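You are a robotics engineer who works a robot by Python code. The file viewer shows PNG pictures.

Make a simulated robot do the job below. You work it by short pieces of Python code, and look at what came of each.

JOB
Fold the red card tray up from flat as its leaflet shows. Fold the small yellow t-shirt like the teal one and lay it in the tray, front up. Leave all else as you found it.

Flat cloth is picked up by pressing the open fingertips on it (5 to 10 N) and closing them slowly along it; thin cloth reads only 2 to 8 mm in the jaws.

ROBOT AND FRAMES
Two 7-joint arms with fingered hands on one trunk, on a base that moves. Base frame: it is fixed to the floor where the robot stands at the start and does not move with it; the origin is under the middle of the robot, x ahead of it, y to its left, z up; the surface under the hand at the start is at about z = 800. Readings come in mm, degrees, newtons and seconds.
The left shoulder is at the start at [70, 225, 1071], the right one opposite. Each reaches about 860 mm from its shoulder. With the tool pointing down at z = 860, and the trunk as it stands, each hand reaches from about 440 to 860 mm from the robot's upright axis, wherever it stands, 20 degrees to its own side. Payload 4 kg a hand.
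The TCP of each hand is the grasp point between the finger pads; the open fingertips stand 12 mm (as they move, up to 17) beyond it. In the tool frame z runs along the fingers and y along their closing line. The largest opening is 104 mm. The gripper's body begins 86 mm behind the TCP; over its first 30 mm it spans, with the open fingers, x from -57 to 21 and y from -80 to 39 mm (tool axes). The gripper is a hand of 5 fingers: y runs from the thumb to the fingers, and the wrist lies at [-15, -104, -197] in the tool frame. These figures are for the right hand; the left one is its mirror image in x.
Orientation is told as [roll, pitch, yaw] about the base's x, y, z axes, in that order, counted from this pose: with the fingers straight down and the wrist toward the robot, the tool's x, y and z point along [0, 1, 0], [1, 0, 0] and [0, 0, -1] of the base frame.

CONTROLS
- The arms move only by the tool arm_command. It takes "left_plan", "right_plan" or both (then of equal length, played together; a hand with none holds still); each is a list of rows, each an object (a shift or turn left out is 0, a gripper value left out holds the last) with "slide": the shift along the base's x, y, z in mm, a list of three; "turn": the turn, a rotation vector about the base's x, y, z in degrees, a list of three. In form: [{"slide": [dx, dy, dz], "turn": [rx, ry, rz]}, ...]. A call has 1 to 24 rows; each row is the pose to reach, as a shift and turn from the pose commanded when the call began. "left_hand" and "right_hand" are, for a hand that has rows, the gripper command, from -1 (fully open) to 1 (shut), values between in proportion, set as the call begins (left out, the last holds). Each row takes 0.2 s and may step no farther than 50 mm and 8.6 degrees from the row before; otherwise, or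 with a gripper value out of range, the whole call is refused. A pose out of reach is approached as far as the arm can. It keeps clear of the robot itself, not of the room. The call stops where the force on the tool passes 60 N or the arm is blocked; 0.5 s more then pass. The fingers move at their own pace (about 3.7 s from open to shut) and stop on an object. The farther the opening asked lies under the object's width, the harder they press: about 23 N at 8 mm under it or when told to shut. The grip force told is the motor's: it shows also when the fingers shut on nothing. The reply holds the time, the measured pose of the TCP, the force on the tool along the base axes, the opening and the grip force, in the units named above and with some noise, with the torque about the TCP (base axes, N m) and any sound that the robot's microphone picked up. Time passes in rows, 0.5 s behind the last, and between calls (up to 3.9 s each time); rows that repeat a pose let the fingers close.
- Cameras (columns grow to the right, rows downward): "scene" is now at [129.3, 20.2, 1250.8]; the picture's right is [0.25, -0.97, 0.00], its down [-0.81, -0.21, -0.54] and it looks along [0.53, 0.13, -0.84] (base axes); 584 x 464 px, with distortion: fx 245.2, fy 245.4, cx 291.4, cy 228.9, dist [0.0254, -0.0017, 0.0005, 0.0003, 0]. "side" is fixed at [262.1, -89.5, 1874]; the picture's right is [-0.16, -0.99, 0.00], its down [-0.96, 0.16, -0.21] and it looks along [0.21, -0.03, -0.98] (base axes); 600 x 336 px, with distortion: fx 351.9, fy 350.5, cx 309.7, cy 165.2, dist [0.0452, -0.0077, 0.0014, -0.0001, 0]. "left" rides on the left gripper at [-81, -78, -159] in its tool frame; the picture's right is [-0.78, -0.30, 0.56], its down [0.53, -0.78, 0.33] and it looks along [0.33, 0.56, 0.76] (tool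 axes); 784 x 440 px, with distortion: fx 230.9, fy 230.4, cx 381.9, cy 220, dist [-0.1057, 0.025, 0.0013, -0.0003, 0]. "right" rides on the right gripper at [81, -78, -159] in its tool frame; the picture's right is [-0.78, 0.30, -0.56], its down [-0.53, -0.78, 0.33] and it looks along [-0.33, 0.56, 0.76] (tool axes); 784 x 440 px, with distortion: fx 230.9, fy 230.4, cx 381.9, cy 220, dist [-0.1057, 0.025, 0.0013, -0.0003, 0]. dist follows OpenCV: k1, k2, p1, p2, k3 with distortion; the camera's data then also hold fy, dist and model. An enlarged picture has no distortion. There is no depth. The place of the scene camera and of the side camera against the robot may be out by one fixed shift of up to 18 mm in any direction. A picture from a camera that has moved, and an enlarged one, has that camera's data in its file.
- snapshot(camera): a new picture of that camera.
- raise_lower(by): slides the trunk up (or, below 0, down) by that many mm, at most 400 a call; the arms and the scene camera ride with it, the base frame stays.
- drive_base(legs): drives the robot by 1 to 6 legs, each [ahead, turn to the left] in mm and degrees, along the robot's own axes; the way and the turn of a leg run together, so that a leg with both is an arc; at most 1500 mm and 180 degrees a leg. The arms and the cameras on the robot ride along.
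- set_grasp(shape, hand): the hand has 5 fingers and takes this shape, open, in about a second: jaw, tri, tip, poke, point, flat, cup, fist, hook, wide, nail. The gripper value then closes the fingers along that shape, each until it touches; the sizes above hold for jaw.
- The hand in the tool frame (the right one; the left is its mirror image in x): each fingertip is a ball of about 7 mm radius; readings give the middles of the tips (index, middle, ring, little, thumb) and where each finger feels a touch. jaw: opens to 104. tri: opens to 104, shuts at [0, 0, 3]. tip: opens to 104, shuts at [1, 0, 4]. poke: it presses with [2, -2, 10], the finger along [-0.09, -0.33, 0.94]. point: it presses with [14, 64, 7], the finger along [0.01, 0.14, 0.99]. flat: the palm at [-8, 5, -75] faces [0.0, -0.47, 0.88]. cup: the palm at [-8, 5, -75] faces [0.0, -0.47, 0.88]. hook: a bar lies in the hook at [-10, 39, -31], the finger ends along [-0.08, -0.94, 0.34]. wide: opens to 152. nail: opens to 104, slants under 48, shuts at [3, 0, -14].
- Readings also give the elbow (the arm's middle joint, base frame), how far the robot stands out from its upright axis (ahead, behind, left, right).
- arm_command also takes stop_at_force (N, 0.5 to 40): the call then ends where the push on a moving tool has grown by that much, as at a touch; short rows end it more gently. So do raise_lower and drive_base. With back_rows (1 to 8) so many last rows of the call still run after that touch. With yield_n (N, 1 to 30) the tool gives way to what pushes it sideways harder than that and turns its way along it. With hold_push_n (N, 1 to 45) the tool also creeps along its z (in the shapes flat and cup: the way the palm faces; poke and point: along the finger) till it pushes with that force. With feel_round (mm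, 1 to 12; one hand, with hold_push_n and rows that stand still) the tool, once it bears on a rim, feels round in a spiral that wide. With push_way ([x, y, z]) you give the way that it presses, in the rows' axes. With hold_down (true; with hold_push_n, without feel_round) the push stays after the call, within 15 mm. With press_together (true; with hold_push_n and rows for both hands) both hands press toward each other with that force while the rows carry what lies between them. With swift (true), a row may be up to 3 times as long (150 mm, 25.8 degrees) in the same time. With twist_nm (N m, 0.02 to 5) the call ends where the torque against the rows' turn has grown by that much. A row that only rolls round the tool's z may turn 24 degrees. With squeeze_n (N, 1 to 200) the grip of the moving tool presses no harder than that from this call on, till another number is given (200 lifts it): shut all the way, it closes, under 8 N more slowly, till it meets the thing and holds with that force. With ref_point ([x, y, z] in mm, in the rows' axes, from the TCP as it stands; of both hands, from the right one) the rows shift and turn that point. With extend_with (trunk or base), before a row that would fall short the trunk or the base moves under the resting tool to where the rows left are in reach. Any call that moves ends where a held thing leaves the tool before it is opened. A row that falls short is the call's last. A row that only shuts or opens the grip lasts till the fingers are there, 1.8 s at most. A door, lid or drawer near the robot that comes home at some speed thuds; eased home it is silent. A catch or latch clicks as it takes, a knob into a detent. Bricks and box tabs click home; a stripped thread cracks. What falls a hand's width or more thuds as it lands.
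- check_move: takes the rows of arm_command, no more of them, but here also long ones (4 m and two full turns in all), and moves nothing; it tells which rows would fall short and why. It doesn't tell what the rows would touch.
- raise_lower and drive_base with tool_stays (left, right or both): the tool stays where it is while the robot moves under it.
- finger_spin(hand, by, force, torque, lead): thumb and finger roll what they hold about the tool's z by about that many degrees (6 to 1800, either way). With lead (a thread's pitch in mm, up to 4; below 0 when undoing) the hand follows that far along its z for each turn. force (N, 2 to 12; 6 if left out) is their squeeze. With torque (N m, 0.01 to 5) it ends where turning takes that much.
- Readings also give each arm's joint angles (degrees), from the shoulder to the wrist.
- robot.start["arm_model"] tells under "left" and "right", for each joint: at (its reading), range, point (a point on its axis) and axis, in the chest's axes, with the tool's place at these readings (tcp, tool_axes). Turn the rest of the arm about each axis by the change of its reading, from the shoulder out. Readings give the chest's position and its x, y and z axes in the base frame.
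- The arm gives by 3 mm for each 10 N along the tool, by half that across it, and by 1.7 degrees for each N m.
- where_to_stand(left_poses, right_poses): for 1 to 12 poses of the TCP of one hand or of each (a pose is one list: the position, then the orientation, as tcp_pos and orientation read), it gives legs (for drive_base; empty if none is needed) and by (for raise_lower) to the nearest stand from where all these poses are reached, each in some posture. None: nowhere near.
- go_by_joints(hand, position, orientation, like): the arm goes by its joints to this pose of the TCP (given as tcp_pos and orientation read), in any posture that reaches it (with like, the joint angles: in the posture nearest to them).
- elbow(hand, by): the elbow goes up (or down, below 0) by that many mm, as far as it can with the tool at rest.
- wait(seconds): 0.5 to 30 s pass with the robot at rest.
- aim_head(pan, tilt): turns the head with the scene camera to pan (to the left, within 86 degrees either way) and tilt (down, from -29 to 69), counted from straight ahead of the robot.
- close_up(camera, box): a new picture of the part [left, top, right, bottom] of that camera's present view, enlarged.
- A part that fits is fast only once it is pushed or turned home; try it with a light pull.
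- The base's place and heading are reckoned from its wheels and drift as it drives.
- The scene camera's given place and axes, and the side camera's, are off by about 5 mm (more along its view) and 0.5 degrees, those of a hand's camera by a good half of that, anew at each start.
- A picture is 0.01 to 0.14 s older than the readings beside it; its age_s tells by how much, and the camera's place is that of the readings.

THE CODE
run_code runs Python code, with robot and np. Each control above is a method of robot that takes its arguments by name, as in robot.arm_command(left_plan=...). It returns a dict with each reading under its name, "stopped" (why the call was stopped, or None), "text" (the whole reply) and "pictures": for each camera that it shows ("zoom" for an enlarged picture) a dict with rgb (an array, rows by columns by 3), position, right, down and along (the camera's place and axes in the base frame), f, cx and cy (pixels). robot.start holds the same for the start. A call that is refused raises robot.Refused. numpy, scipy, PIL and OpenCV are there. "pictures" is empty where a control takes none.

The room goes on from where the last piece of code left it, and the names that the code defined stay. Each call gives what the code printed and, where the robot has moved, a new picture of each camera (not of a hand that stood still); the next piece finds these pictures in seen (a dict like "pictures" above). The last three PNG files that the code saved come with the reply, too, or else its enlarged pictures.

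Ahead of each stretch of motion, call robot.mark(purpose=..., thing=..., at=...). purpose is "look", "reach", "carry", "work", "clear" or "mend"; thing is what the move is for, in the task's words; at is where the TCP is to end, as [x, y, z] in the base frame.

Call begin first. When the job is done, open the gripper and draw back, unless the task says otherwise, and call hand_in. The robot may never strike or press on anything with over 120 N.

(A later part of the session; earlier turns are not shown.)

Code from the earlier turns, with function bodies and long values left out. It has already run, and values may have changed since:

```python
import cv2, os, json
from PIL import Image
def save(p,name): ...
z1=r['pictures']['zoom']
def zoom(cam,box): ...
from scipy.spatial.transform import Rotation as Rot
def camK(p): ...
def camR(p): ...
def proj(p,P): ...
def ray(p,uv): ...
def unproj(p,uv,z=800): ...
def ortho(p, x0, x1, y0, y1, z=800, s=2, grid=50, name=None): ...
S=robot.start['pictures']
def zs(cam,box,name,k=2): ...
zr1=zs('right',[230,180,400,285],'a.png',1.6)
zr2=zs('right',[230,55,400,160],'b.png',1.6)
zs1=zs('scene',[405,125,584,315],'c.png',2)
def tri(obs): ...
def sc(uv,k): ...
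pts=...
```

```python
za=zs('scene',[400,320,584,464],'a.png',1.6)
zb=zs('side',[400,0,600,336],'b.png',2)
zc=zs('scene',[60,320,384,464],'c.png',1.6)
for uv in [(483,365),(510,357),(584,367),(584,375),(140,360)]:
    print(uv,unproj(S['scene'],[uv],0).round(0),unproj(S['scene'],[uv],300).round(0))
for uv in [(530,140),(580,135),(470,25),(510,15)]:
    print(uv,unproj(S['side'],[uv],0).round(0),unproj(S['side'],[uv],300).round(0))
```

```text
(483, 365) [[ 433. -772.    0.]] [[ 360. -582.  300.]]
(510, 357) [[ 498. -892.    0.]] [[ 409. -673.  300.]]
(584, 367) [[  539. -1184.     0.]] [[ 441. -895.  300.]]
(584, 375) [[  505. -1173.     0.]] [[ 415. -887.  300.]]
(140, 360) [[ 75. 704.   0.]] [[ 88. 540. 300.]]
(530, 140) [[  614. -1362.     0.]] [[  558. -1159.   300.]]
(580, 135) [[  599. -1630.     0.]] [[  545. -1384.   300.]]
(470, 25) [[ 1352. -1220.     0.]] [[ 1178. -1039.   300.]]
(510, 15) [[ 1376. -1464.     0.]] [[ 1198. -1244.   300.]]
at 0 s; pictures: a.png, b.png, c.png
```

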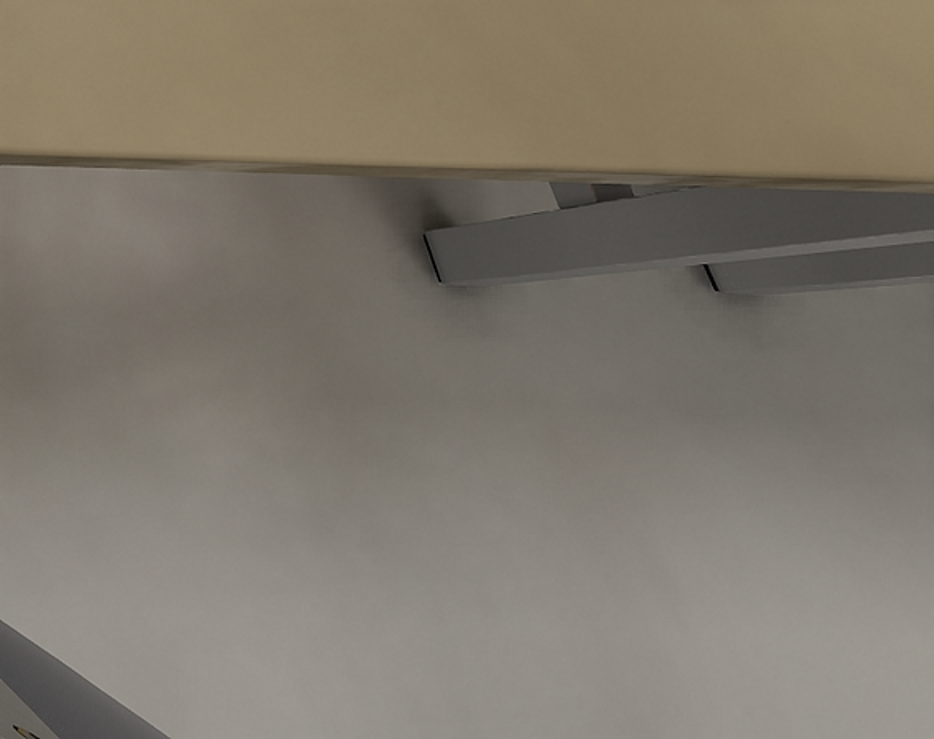

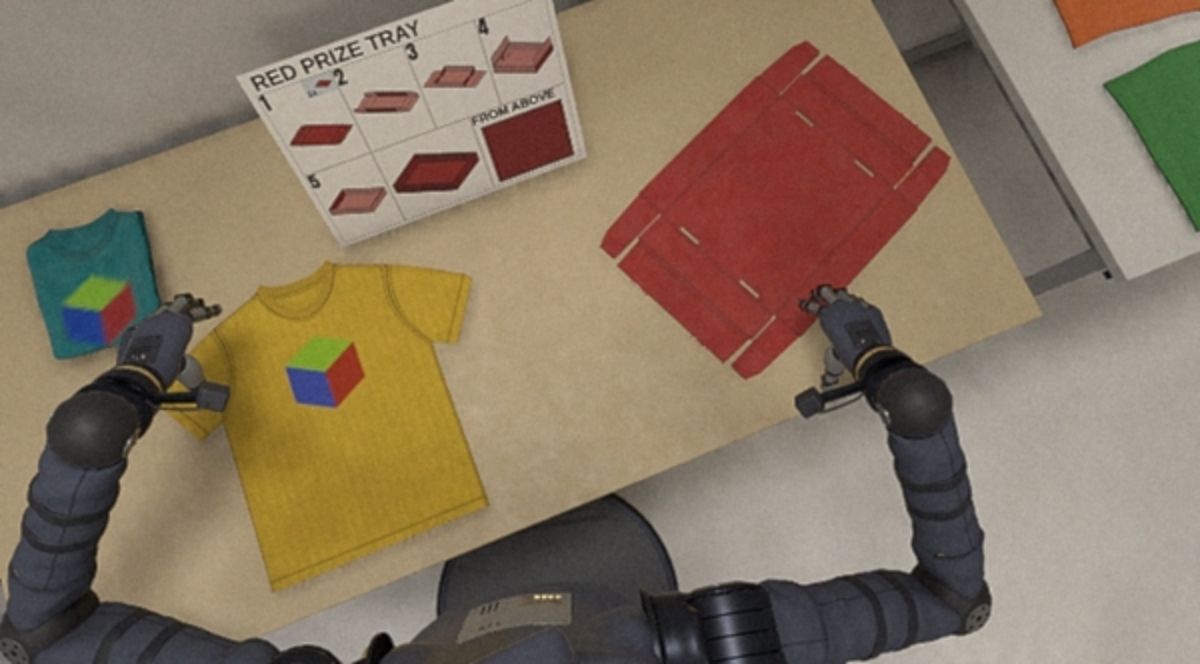

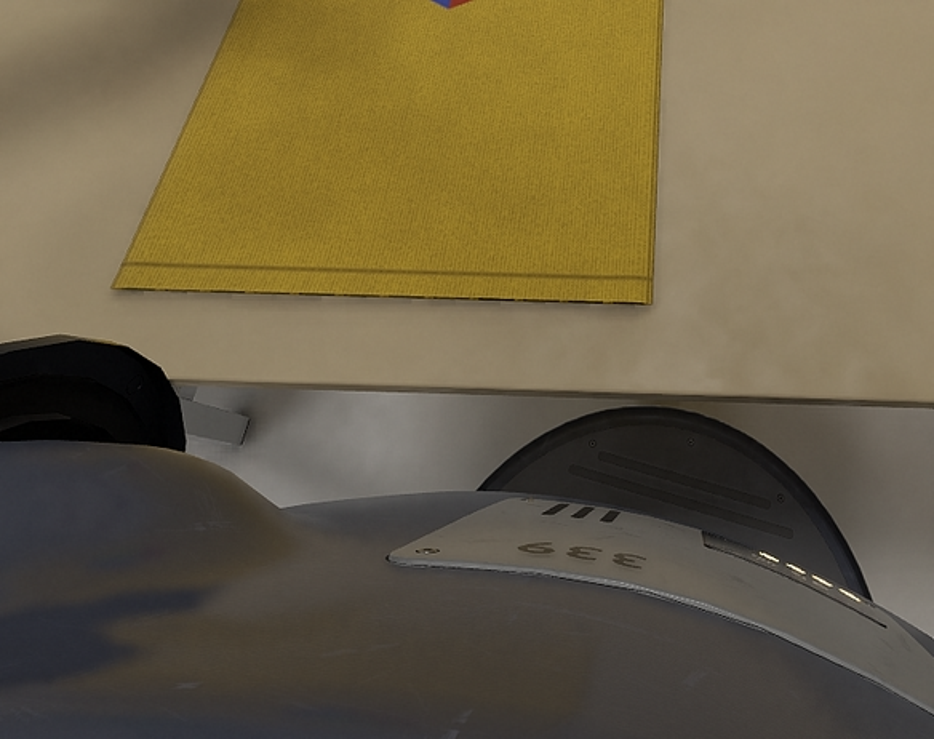

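```python
from scipy.optimize import least_squares
AM=robot.start['arm_model']
R0=np.array([[0,1,0],[1,0,0],[0,0,-1.]]).T   # columns = tool axes
def ori2R(o): return Rot.from_euler('xyz',o,degrees=True).as_matrix()@R0
def R2ori(R): return Rot.from_matrix(R@R0.T).as_euler('xyz',degrees=True)
def fk(h,q,pts=False):
    m=AM[h]; R=np.eye(3); t=np.zeros(3); P=[]
    for i in range(7):
        p=np.array(m['point'][i]); a=np.array(m['axis'][i]); a=a/np.linalg.norm(a)
        P.append(R@p+t)
        Ri=Rot.from_rotvec(a*np.radians(q[i]-m['at'][i])).as_matrix()
        t=t+R@(p-Ri@p); R=R@Ri
    T=R@np.array(m['tcp'])+t; RT=R@np.array(m['tool_axes']).T
    return (T,RT,np.array(P)) if pts else (T,RT)
def ik(h,pos,R,q0=None,w=0.01):
    m=AM[h]; q0=np.array(m['at'] if q0 is None else q0,float); rg=np.array(m['range'],float)
    lo=rg[:,0]+3; hi=rg[:,1]-3
    def f(q):
        T,RT=fk(h,q); return np.r_[T-pos,Rot.from_matrix(RT@R.T).as_rotvec()*200,w*(q-q0)]
    s=least_squares(f,np.clip(q0,lo+.1,hi-.1),bounds=(lo,hi),max_nfev=60)
    return s.x,np.linalg.norm(s.fun[:6])
def Rz(a): return Rot.from_euler('z',a,degrees=True).as_matrix()
# reach map for yaw values (robot frame, chest z=1071)
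for yaw in (0,45,90,-45,-90):
    print('yaw',yaw)
    for x in (300,380,460,540,620,700,780):
        print(x,' '.join('%3d'%min(999,ik('right',np.array([x,y,815-1071.]),ori2R([0,0,yaw]))[1]) for y in (200,100,0,-100,-200,-300,-400,-500)))
```

```text
yaw 0
300   9   0   0  54  84  61  11   0
380   0   0   0   8  28  14   0   0
460   0   0   0   0   0   0   0   0
540   0   0   0   0   0   0   0   0
620   2   0   0   0   0   0   0   0
700  33   0   0   0   0   0   0   0
780  75  31   1   0   0   0   0  23
yaw 45
300   0   0  19  50  44   9   0   0
380   0   0   0   0   0   0   0   0
460   0   0   0   0   0   0   0   0
540   0   0   0   0   0   0   0   0
620   0   0   0   0   0   0   0   0
700  20   0   0   0   0   0   0  21
780  70  37  16   6   7  18  39  68
yaw 90
300   0   0   0   0   0   0   0   0
380   0   0   0   0   0   0   0   0
460   0   0   0   0   0   0   0   0
540   0   0   0   0   0   0   0   0
620  10   0   0   0   0   0   0  28
700  56  29  11   4   7  20  42  73
780 107  81  64  58  60  72  92 120
yaw -45
300  53   2  15  12  49  68  44   0
380  36   0   0   0   1  13   0   0
460  31   0   0   0   0   0   0   0
540  37   0   0   0   0   0   0   0
620  55   0   0   0   0   0   0   0
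700  82  29   0   0   0   0   0   0
780 118  71  34  10   0   0   0  15
yaw -90
300 102  64  35  15  61  23  12   0
380  73  37  11   4  28   0   0   0
460  65   3   0  11   0   0   0   0
540  79  18   0   0   0   0   0   0
620 101  46   0   0   0   0   0   0
700 131  81  40  11   0   0   0   0
780 167 122  87  62  45  38  40  53
at 0 s; pictures: none, as the robot has not moved
```

```python
for uv in [(440,585),(450,555),(615,497),(650,525),(672,570)]:
    print(unproj(zb,[sc(uv,2)],200).round(0),unproj(zb,[sc(uv,2)],300).round(0))
# keep start views of the shirts for later
zshirt_scene=zoom('scene',[90,130,340,325]); zshirt_side=zoom('side',[85,120,275,310]); zleft0=S['left']
robot.mark(purpose='look',thing='the way to the red card tray',at=[386,-440,930])
r=robot.aim_head(pan=-80,tilt=45); print(r['text'])
```

```text
[[ 85. 268. 200.]] [[ 96. 247. 300.]]
[[146. 238. 200.]] [[153. 218. 300.]]
[[ 213. -156.  200.]] [[ 216. -152.  300.]]
[[ 138. -225.  200.]] [[ 146. -217.  300.]]
[[  33. -256.  200.]] [[  47. -246.  300.]]
time_s: 2.1
left_tcp_pos: [481.0, 338.7, 1000.3]
left_orientation: [0.0, 0.0, 0.0]
left_force: [-0.1, -0.1, 0.0]
left_wrist_torque: [0.01, -0.01, 0.0]
left_opening: 103.7
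left_gripper_force: 0.1
left_shape: jaw
left_fingertips: [[-5.9, 58.1, 3.0], [11.1, 59.5, 4.2], [27.5, 60.4, 0.0], [42.3, 56.8, -19.2], [-0.1, -58.7, 1.3]]
left_joint angles: [58.5, 67.6, -26.1, 119.8, 70.4, -97.7, 37.6]
left_elbow: [193.0, 527.0, 1016.0]
right_tcp_pos: [385.8, -439.6, 929.7]
right_orientation: [0.0, 0.0, 0.0]
right_force: [-0.1, 0.0, 0.0]
right_wrist_torque: [0.0, -0.02, 0.0]
right_opening: 103.7
right_gripper_force: 0.0
right_shape: jaw
right_fingertips: [[6.5, 57.9, 3.7], [-10.8, 58.9, 3.6], [-28.9, 59.0, -0.3], [-42.9, 57.2, -19.6], [-0.3, -59.0, 2.6]]
right_joint angles: [-16.2, 63.5, 47.4, 128.0, 72.4, -92.8, 17.0]
right_elbow: [46.0, -527.0, 938.0]
trunk travel left (down, up): [-566.0, 374.0]
robot x, y, heading: [-2.1, 2.3, -0.1]
stands out: [560.0, 270.0, 610.0, 600.0]
chest position: [0.1, 0.0, 1070.7]
chest axes: [[1.0, 0.0, -0.0001], [0.0, 1.0, 0.0], [0.0001, 0.0, 1.0]]
head pan, tilt: [-80.0, 45.0]
at 2 s; pictures: scene, side, 017_zoom.png, 018_zoom.png
```

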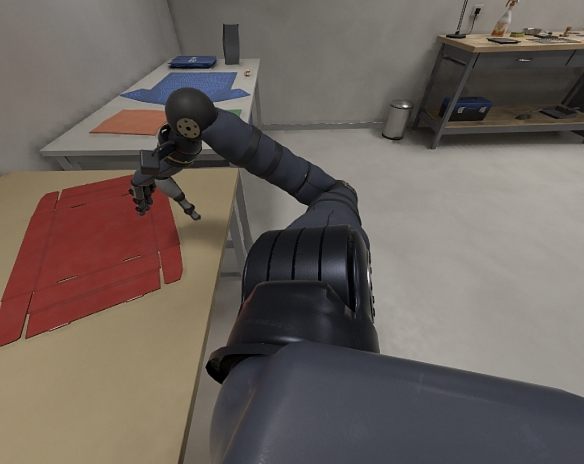

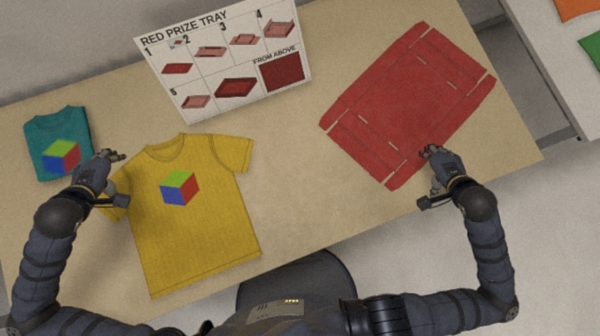

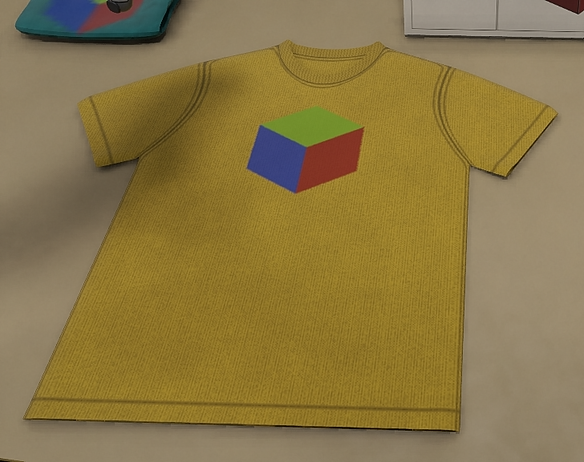

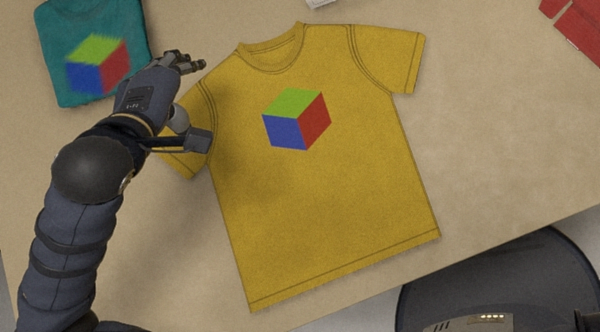

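```python
def sim_legs(p,legs):
    x,y,h=p
    for s,t in legs:
        a=np.radians(h); b=np.radians(h+t)
        if abs(t)<1e-6: x+=s*np.cos(a); y+=s*np.sin(a)
        else:
            R=s/np.radians(t); x+=R*(np.sin(b)-np.sin(a)); y+=-R*(np.cos(b)-np.cos(a))
        h+=t
    return np.array([x,y,h])
p0=r['robot x, y, heading']; goal=np.array([88,-692,36.7])
def mk(v): return [[-50,v[0]],[v[1],0],[60,goal[2]-p0[2]-v[0]]]
s=least_squares(lambda v:sim_legs(p0,mk(v))[:2]-goal[:2],[-82,700]); legs=[[round(float(a),1),round(float(b),1)] for a,b in mk(s.x)]; print(legs,[sim_legs(p0,legs[:i]).round(0) for i in (1,2,3)])
tcp_end=np.r_[goal[:2],0]+Rz(36.7)@np.array([386,-440,930])
robot.mark(purpose='reach',thing='red card tray',at=tcp_end.round(0).tolist())
r=robot.drive_base(legs=legs); print(r['stopped'])
r=robot.aim_head(pan=-16,tilt=50); print(r['text'])
```

```text
[[-50.0, -83.5], [709.4, 0.0], [60.0, 120.3]] [array([-36.,  33., -84.]), array([  43., -672.,  -84.]), array([  88., -692.,   37.])]
None
time_s: 16.4
left_tcp_pos: [244.6, -157.7, 1000.4]
left_orientation: [0.0, 0.0, 35.6]
left_force: [-0.6, 1.1, -1.5]
left_wrist_torque: [-0.21, -0.38, -0.12]
left_opening: 103.7
left_gripper_force: 0.1
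left_shape: jaw
left_fingertips: [[-5.9, 58.1, 3.0], [11.1, 59.5, 4.2], [27.5, 60.4, 0.0], [42.3, 56.8, -19.2], [-0.1, -58.7, 1.3]]
left_joint angles: [58.5, 67.5, -26.1, 119.8, 70.4, -97.8, 37.7]
left_elbow: [-99.0, -172.0, 1016.0]
right_tcp_pos: [619.2, -845.8, 929.6]
right_orientation: [0.0, 0.0, 35.5]
right_force: [0.8, 0.5, -0.6]
right_wrist_torque: [0.01, 0.04, -0.05]
right_opening: 103.7
right_gripper_force: 0.1
right_shape: jaw
right_fingertips: [[6.5, 57.9, 3.7], [-10.8, 58.9, 3.6], [-28.9, 59.0, -0.3], [-42.9, 57.2, -19.6], [-0.3, -59.0, 2.6]]
right_joint angles: [-16.1, 63.4, 47.3, 128.1, 72.4, -92.8, 17.1]
right_elbow: [393.0, -1115.0, 938.0]
trunk travel left (down, up): [-566.0, 374.0]
robot x, y, heading: [53.2, -711.1, 35.5]
stands out: [560.0, 270.0, 610.0, 600.0]
chest position: [50.1, -712.7, 1070.7]
chest axes: [[0.8137, 0.5813, -0.0001], [-0.5813, 0.8137, 0.0], [0.0001, 0.0, 1.0]]
head pan, tilt: [-16.0, 50.0]
at 16 s; pictures: scene, right, left, side
```

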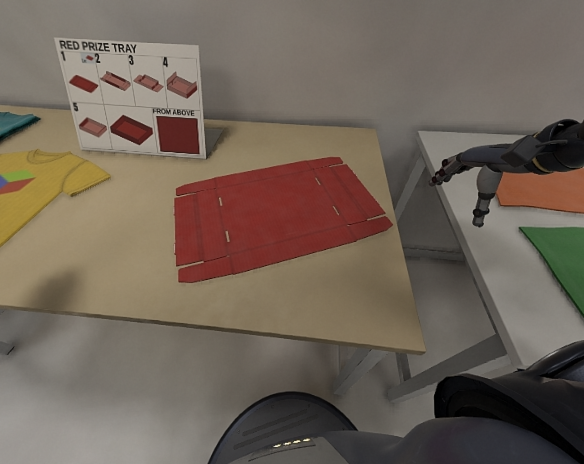

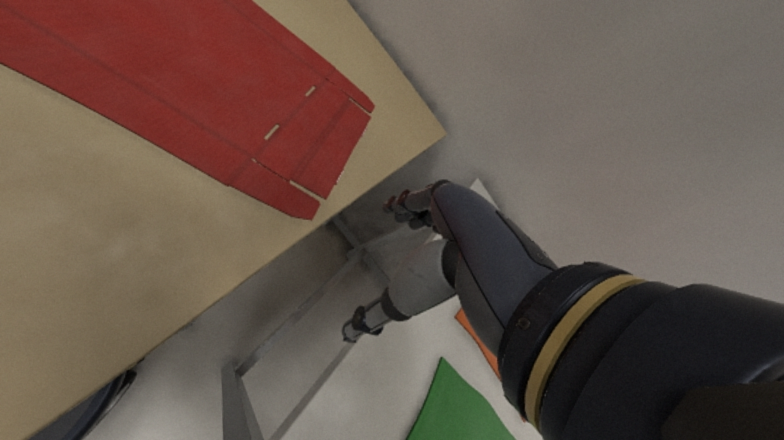

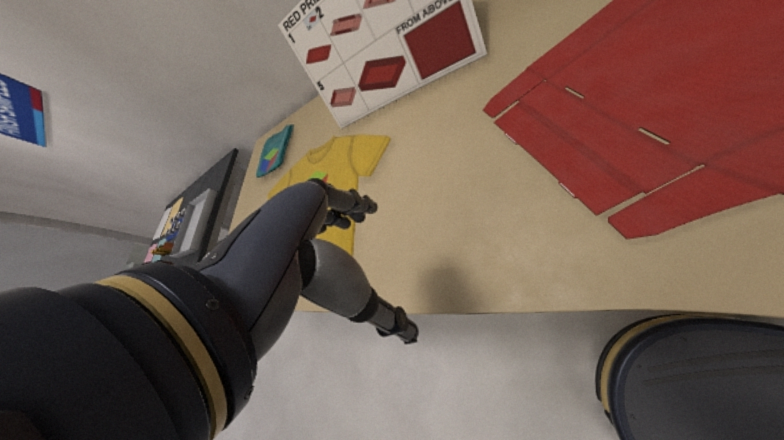

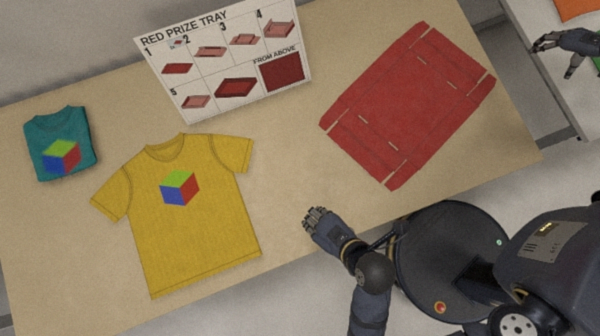

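```python
V1=dict(seen)
def orthoF(p,org,ang,u0,u1,v0,v1,z=803,s=2,grid=50,name=None):
    # frame: v along heading ang, u to the right of it
    ev=np.array([np.cos(np.radians(ang)),np.sin(np.radians(ang))]); eu=np.array([ev[1],-ev[0]])
    us=np.arange(u0,u1,1/s); vs=np.arange(v1,v0,-1/s)
    Vv,U=np.meshgrid(vs,us,indexing='ij')
    XY=np.array(org)[:2]+U.ravel()[:,None]*eu+Vv.ravel()[:,None]*ev
    uv=proj(p,np.c_[XY,np.full(U.size,z)]).astype(np.float32)
    im=np.ascontiguousarray(cv2.remap(p['rgb'],uv[:,0].reshape(U.shape),uv[:,1].reshape(U.shape),cv2.INTER_CUBIC))
    if grid:
        ov=im.copy()
        for v in np.arange(np.ceil(v0/grid)*grid,v1,grid):
            r_=int(round((v1-v)*s)); cv2.line(ov,(0,r_),(im.shape[1],r_),(255,255,255),1)
            for I in (im,ov): cv2.putText(I,str(int(v)),(2,r_-2),0,0.45,(0,0,255),1)
        for u in np.arange(np.ceil(u0/grid)*grid,u1,grid):
            c=int(round((u-u0)*s)); cv2.line(ov,(c,0),(c,im.shape[0]),(255,255,255),1)
            for I in (im,ov): cv2.putText(I,str(int(u)),(c+2,12),0,0.45,(0,0,255),1)
        im=cv2.addWeighted(im,0.75,ov,0.25,0)
    if name: Image.fromarray(im).save(name)
    return im
zsc=zoom('scene',[165,140,400,295]); zl=zoom('left',[470,0,784,250]); zr=zoom('right',[0,0,390,230]); zsd=zoom('side',[310,10,510,200])
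zteal=zoom('side',[15,98,110,190]); zyel=zoom('side',[80,120,280,310])
for p,n in ((zsc,'a.png'),(zl,'b.png'),(zr,'c.png')):
    orthoF(p,[640,-468],36.7,-300,300,-220,220,s=2,name=n)
```

```text
at 16 s; pictures: a.png, b.png, c.png
```

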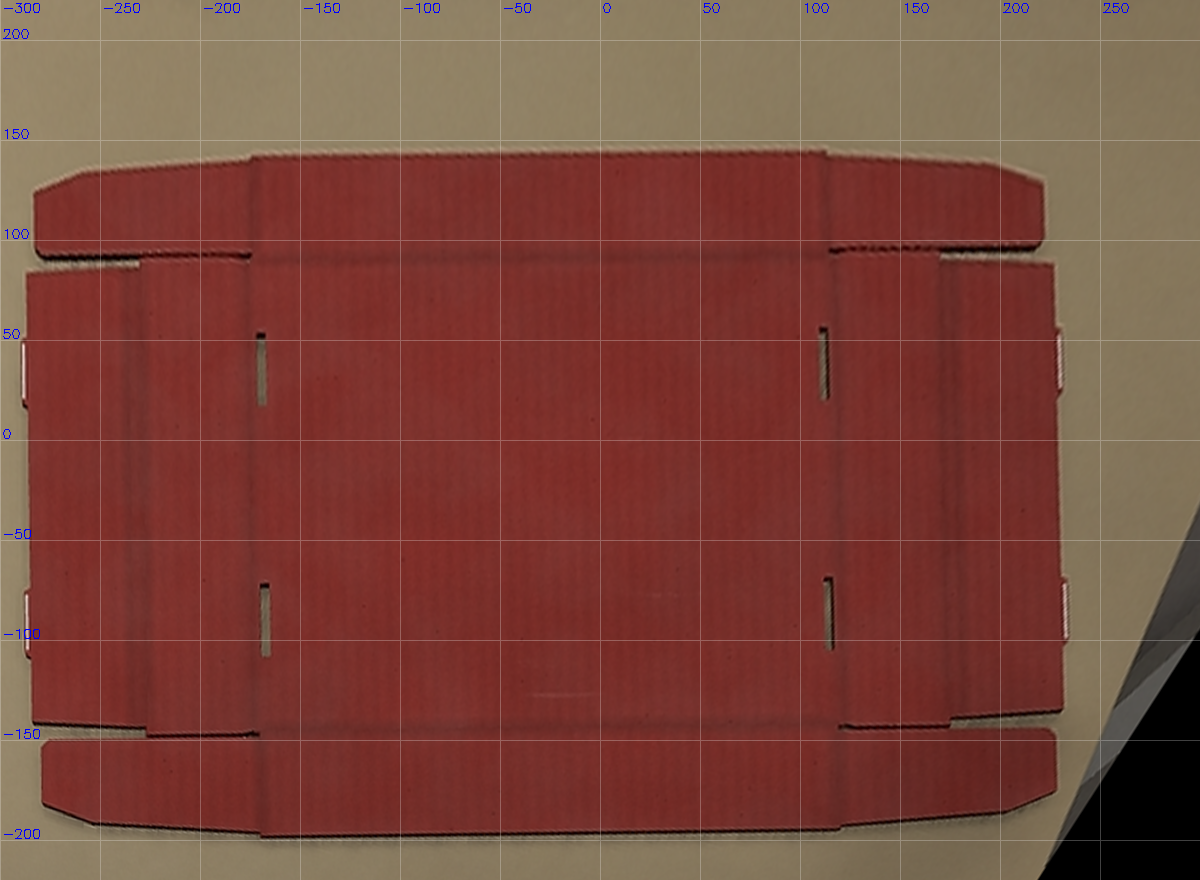

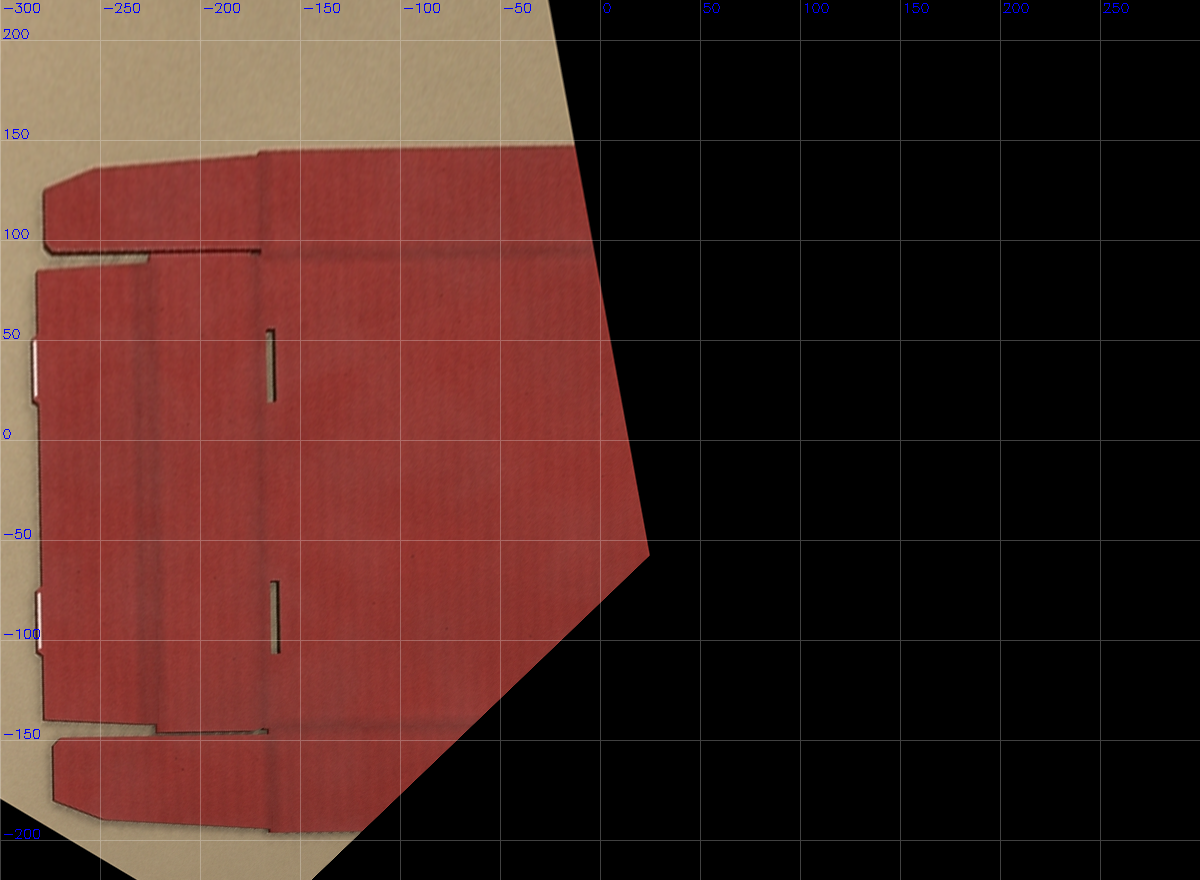

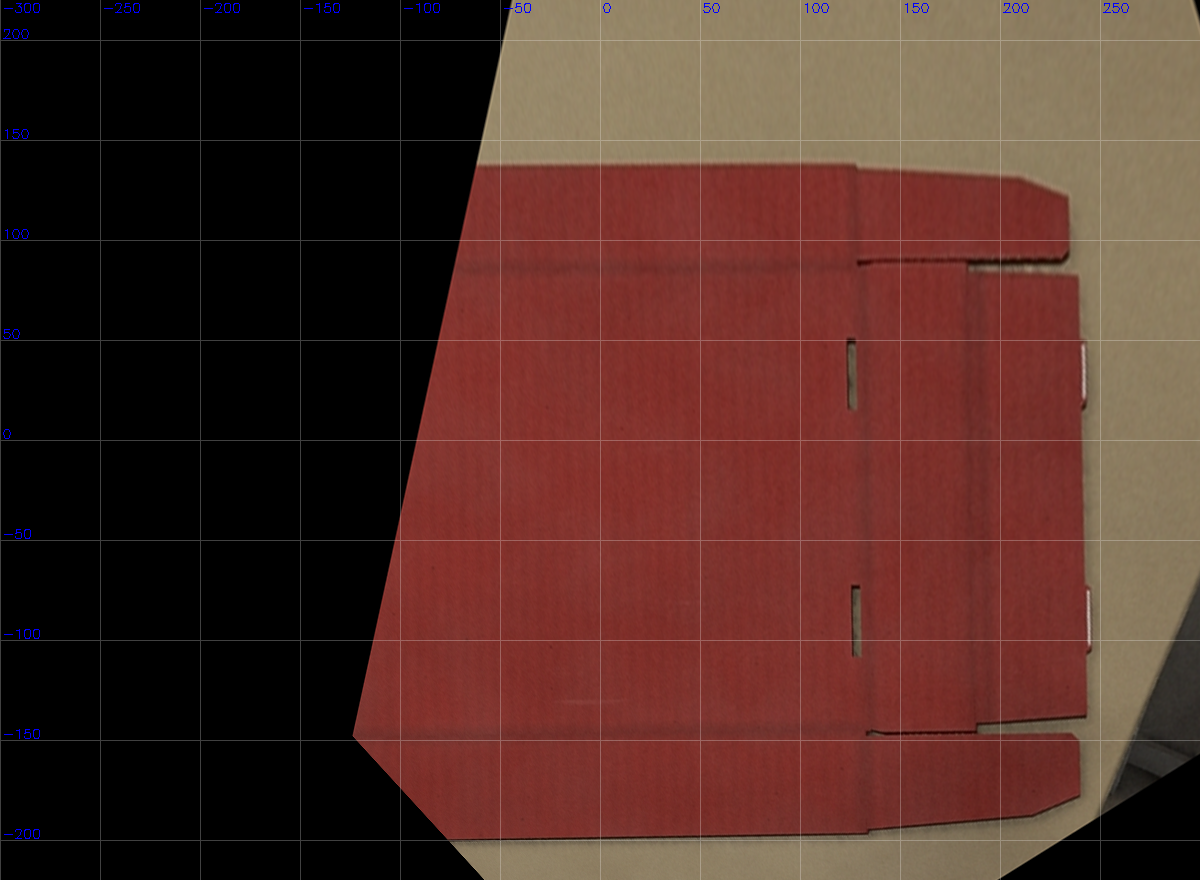

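```python
from scipy.ndimage import map_coordinates
# camera correction: shift (cam frame) + rotvec(deg, cam frame)
CAL={k:np.zeros(6) for k in ('scene','left','right','side')}
def cal(p,cam,c=None):
    c=CAL[cam] if c is None else c
    q=dict(p); R=camR(p)
    q['position']=np.array(p['position'],float)+R.T@c[:3]
    R2=Rot.from_rotvec(np.radians(c[3:6])).as_matrix()@R
    q['right'],q['down'],q['along']=R2
    return q
def T2W(pose,uvz,z0):
    # pose=(x,y,ang of v axis)
    uvz=np.atleast_2d(np.asarray(uvz,float)); a=np.radians(pose[2]); ev=np.array([np.cos(a),np.sin(a)]); eu=np.array([ev[1],-ev[0]])
    xy=np.array(pose[:2])+uvz[:,:1]*eu+uvz[:,1:2]*ev
    return np.c_[xy,z0+(uvz[:,2] if uvz.shape[1]>2 else np.zeros(len(xy)))]
names=['vw','ue','ve0','uc','vc','ut','vt','vi','us','v1','ui','v2','s0','s1','t0','t1']
G0=np.array([173,147,171,231,166,256,156,123,206,117,262,115,141,146,45,82.])
def edges(G):
    g=dict(zip(names,G)); E=[]
    # (p,q) with the red on the left when going p->q in the ++ quadrant
    E+=[((g['ue']-5,g['vw']),(3,g['vw']))]
    E+=[((g['uc'],g['vc']),(g['ue'],g['ve0'])),((g['ut'],g['vt']),(g['uc'],g['vc'])),((g['ut'],g['vi']+4),(g['ut'],g['vt'])),((g['us']+12,g['vi']),(g['ut']-4,g['vi']))]
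    E+=[((g['ui'],g['v2']),(g['us']+5,g['v1'])),((g['ui'],g['t1']+3),(g['ui'],g['v2'])),((g['ui'],0),(g['ui'],g['t0']-3))]
    E+=[((g['s0'],g['t0']),(g['s0'],g['t1'])),((g['s1'],g['t1']),(g['s1'],g['t0']))]
    P=[];N=[]
    for su in (1,-1):
        for sv in (1,-1):
            for p,q in E:
                p=np.array(p);q=np.array(q); d=(q-p)/np.linalg.norm(q-p); n=np.array([d[1],-d[0]])
                for t in (0.2,0.4,0.6,0.8):
                    P.append((p+(q-p)*t)*[su,sv]); N.append(n*[su,sv])
    return np.array(P),np.array(N)
def find_edges(p,pose,z,G,rng):
    P,N=edges(G); red=p['rgb'][...,0].astype(float)-p['rgb'][...,1].astype(float); red=cv2.GaussianBlur(red,(0,0),0.6)
    ts=np.arange(-rng,rng+.01,0.2); out=[]
    H,W=red.shape
    for i in range(len(P)):
        uv=proj(p,T2W(pose,P[i]+ts[:,None]*N[i],z))
        if uv.min()<2 or uv[:,0].max()>W-3 or uv[:,1].max()>H-3: continue
        f=map_coordinates(red,[uv[:,1],uv[:,0]],order=1); gr=np.gradient(f); gr=np.convolve(gr,np.ones(3)/3,'same')
        j=np.argmin(gr)
        if j<2 or j>len(ts)-3 or f[:j].max()<55 or f[:j].max()-f[j:].min()<30: continue
        out.append((i,uv[j]))
    return out
views=[('scene',zsc,1,[603.0+0,-460,37.3]),('left',zl,1,None),('right',zr,1,None),('scene',zs1,0,None),('right',zr1,0,None),('right',zr2,0,None),('side',zsd,0,None)]
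def pose_from(u,v,ang): 
    w=T2W([640,-468,36.7],[[u,v]],0)[0]; return [w[0],w[1],ang]
init=[(pose_from(-27.5,-26,37.35),0.98),(pose_from(-23.5,-24.5,37.6),0.98),(pose_from(-14,-28.5,37.6),0.98)]
# initial per-view poses from slots
def fit_view(p,pose,scale,z,G):
    x=np.r_[pose,scale]
    for rng in (8,4,2.5):
        ob=find_edges(p,x[:3],z,G*x[3],rng); idx=[i for i,_ in ob]; W=unproj(p,[u for _,u in ob],z)
        def f(y):
            P,N=edges(G*y[3]); Pw=T2W(y[:3],P[idx],z); Nw=T2W([0,0,y[2]],N[idx],0)
            return ((W-Pw)*Nw).sum(1)
        s=least_squares(f,x,loss='soft_l1',f_scale=0.7); x=s.x
    return x,ob,np.median(abs(s.fun))
def pose_by_slot(p,pxa,pxb,side,ang):
    w=unproj(p,[pxa,pxb],803).mean(0); o=T2W([0,0,ang],[[side[0]*141,side[1]*62]],0)[0]; return [w[0]-o[0],w[1]-o[1],ang]
init+=[(pose_by_slot(zs1,sc((835,538),2),sc((907,602),2),(-1,-1),36.7),0.98),(pose_by_slot(zr1,sc((769,47),1.6),sc((795,190),1.6),(-1,-1),36.7),0.98),(pose_by_slot(zr2,sc((692,454),1.6),sc((714,563),1.6),(-1,1),36.7),0.98),([651,-471,36.7],1.0)]
OB=[]
for (cam,p,fr,_),(po,scl) in zip(views,init):
    x,ob,e=fit_view(p,po,scl,803,G0); print(cam,fr,x.round(3),len(ob),round(e,2)); OB.append(ob)
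```

```text
scene 1 [ 602.507 -460.954   37.35     0.982] 136 0.32
left 1 [ 608.209 -463.782   37.657    0.984] 77 0.28
right 1 [ 607.881 -477.769   37.686    0.965] 82 0.26
scene 0 [ 634.17  -462.833   36.887    0.984] 89 0.44
right 0 [ 635.916 -473.29    36.962    0.969] 35 0.2
right 0 [ 636.203 -472.341   36.873    0.969] 44 0.28
side 0 [ 650.313 -472.458   36.878    0.999] 123 0.38
at 16 s; pictures: none, as the robot has not moved
```

```python
cams=['scene','left','right','side']
def unpack(x):
    G=x[:16]; z=x[16]; poses=[x[17:20],x[20:23]]; C={c:x[23+6*i:29+6*i] for i,c in enumerate(cams)}; return G,z,poses,C
def ba(zprior=(803,6)):
    def f(x):
        G,z,poses,C=unpack(x); P,N=edges(G); res=[]
        for (cam,p,fr,_),ob in zip(views,OB):
            q=cal(p,cam,C[cam]); idx=[i for i,_ in ob]; W=unproj(q,[u for _,u in ob],z)
            res.append(((W-T2W(poses[fr],P[idx],z))*T2W([0,0,poses[fr][2]],N[idx],0)).sum(1)/1.0)
        for c in cams:
            sd=(10,10,11,.5,.5,.5) if c in('scene','side') else (2,2,3,.3,.3,.3)
            res.append(C[c]/np.array(sd))
        res.append([(z-zprior[0])/zprior[1]])
        return np.concatenate(res)
    x0=np.r_[G0,803,[640,-470,36.9],[608,-470,37.6],np.zeros(24)]
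    s=least_squares(f,x0,loss='soft_l1',f_scale=1.0); return s
s=ba(); G,zc,poses,C=unpack(s.x)
sd=np.sqrt(np.diag(np.linalg.inv(s.jac.T@s.jac)))
print(dict(zip(names,G.round(1))),zc,sd[16],poses,sd[20:23]); print({k:v.round(2) for k,v in C.items()}); print(np.median(abs(s.fun)))
for c,p in (('scene',zsc),('side',zsd)): print(c,(camR(p).T@C[c][:3]).round(1))
```

```text
{'vw': np.float64(173.6), 'ue': np.float64(135.5), 've0': np.float64(172.3), 'uc': np.float64(232.1), 'vc': np.float64(165.7), 'ut': np.float64(257.2), 'vt': np.float64(155.5), 'vi': np.float64(123.6), 'us': np.float64(246.7), 'v1': np.float64(114.9), 'ui': np.float64(261.6), 'v2': np.float64(114.3), 's0': np.float64(140.7), 's1': np.float64(145.5), 't0': np.float64(143.0), 't1': np.float64(-36.9)} 797.5743572741958 3.213822207757012 [array([ 647.62788192, -480.61123289,   37.17954969]), array([ 614.38420188, -469.38693793,   37.73010675])] [2.82286589 1.78025665 0.15778776]
{'scene': array([12.05,  3.83,  0.22, -0.49, -0.02,  0.2 ]), 'left': array([ 0.96,  0.31, -1.89,  0.03, -0.13,  0.08]), 'right': array([ 2.6 ,  0.81, -2.15, -0.02, -0.56,  0.09]), 'side': array([12.91, -0.35, -0.05,  0.24,  0.21,  0.29])}
0.15730619802939538
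scene [  1.4 -12.3  -2.6]
side [ -1.7 -12.8   0.1]
at 16 s; pictures: none, as the robot has not moved
```

```python
for c in cams: CAL[c]=C[c].copy()
TP=np.array(poses[1]); ZC=zc
orthoF(cal(zsc,'scene'),TP[:2],TP[2],-280,280,-190,190,z=ZC,s=2.5,grid=20,name='a.png')
orthoF(cal(zl,'left'),TP[:2],TP[2],-280,-100,-190,-20,z=ZC,s=6,grid=10,name='b.png')
ortho(cal(zyel,'side'),130,720,-20,600,z=ZC,s=1.8,name='c.png')
rp=np.array(r['robot x, y, heading']); print(Rz(-rp[2])[:2,:2]@(TP[:2]-rp[:2]))
```

```text
[ 597.23225698 -129.09896991]
at 16 s; pictures: a.png, b.png, c.png
```

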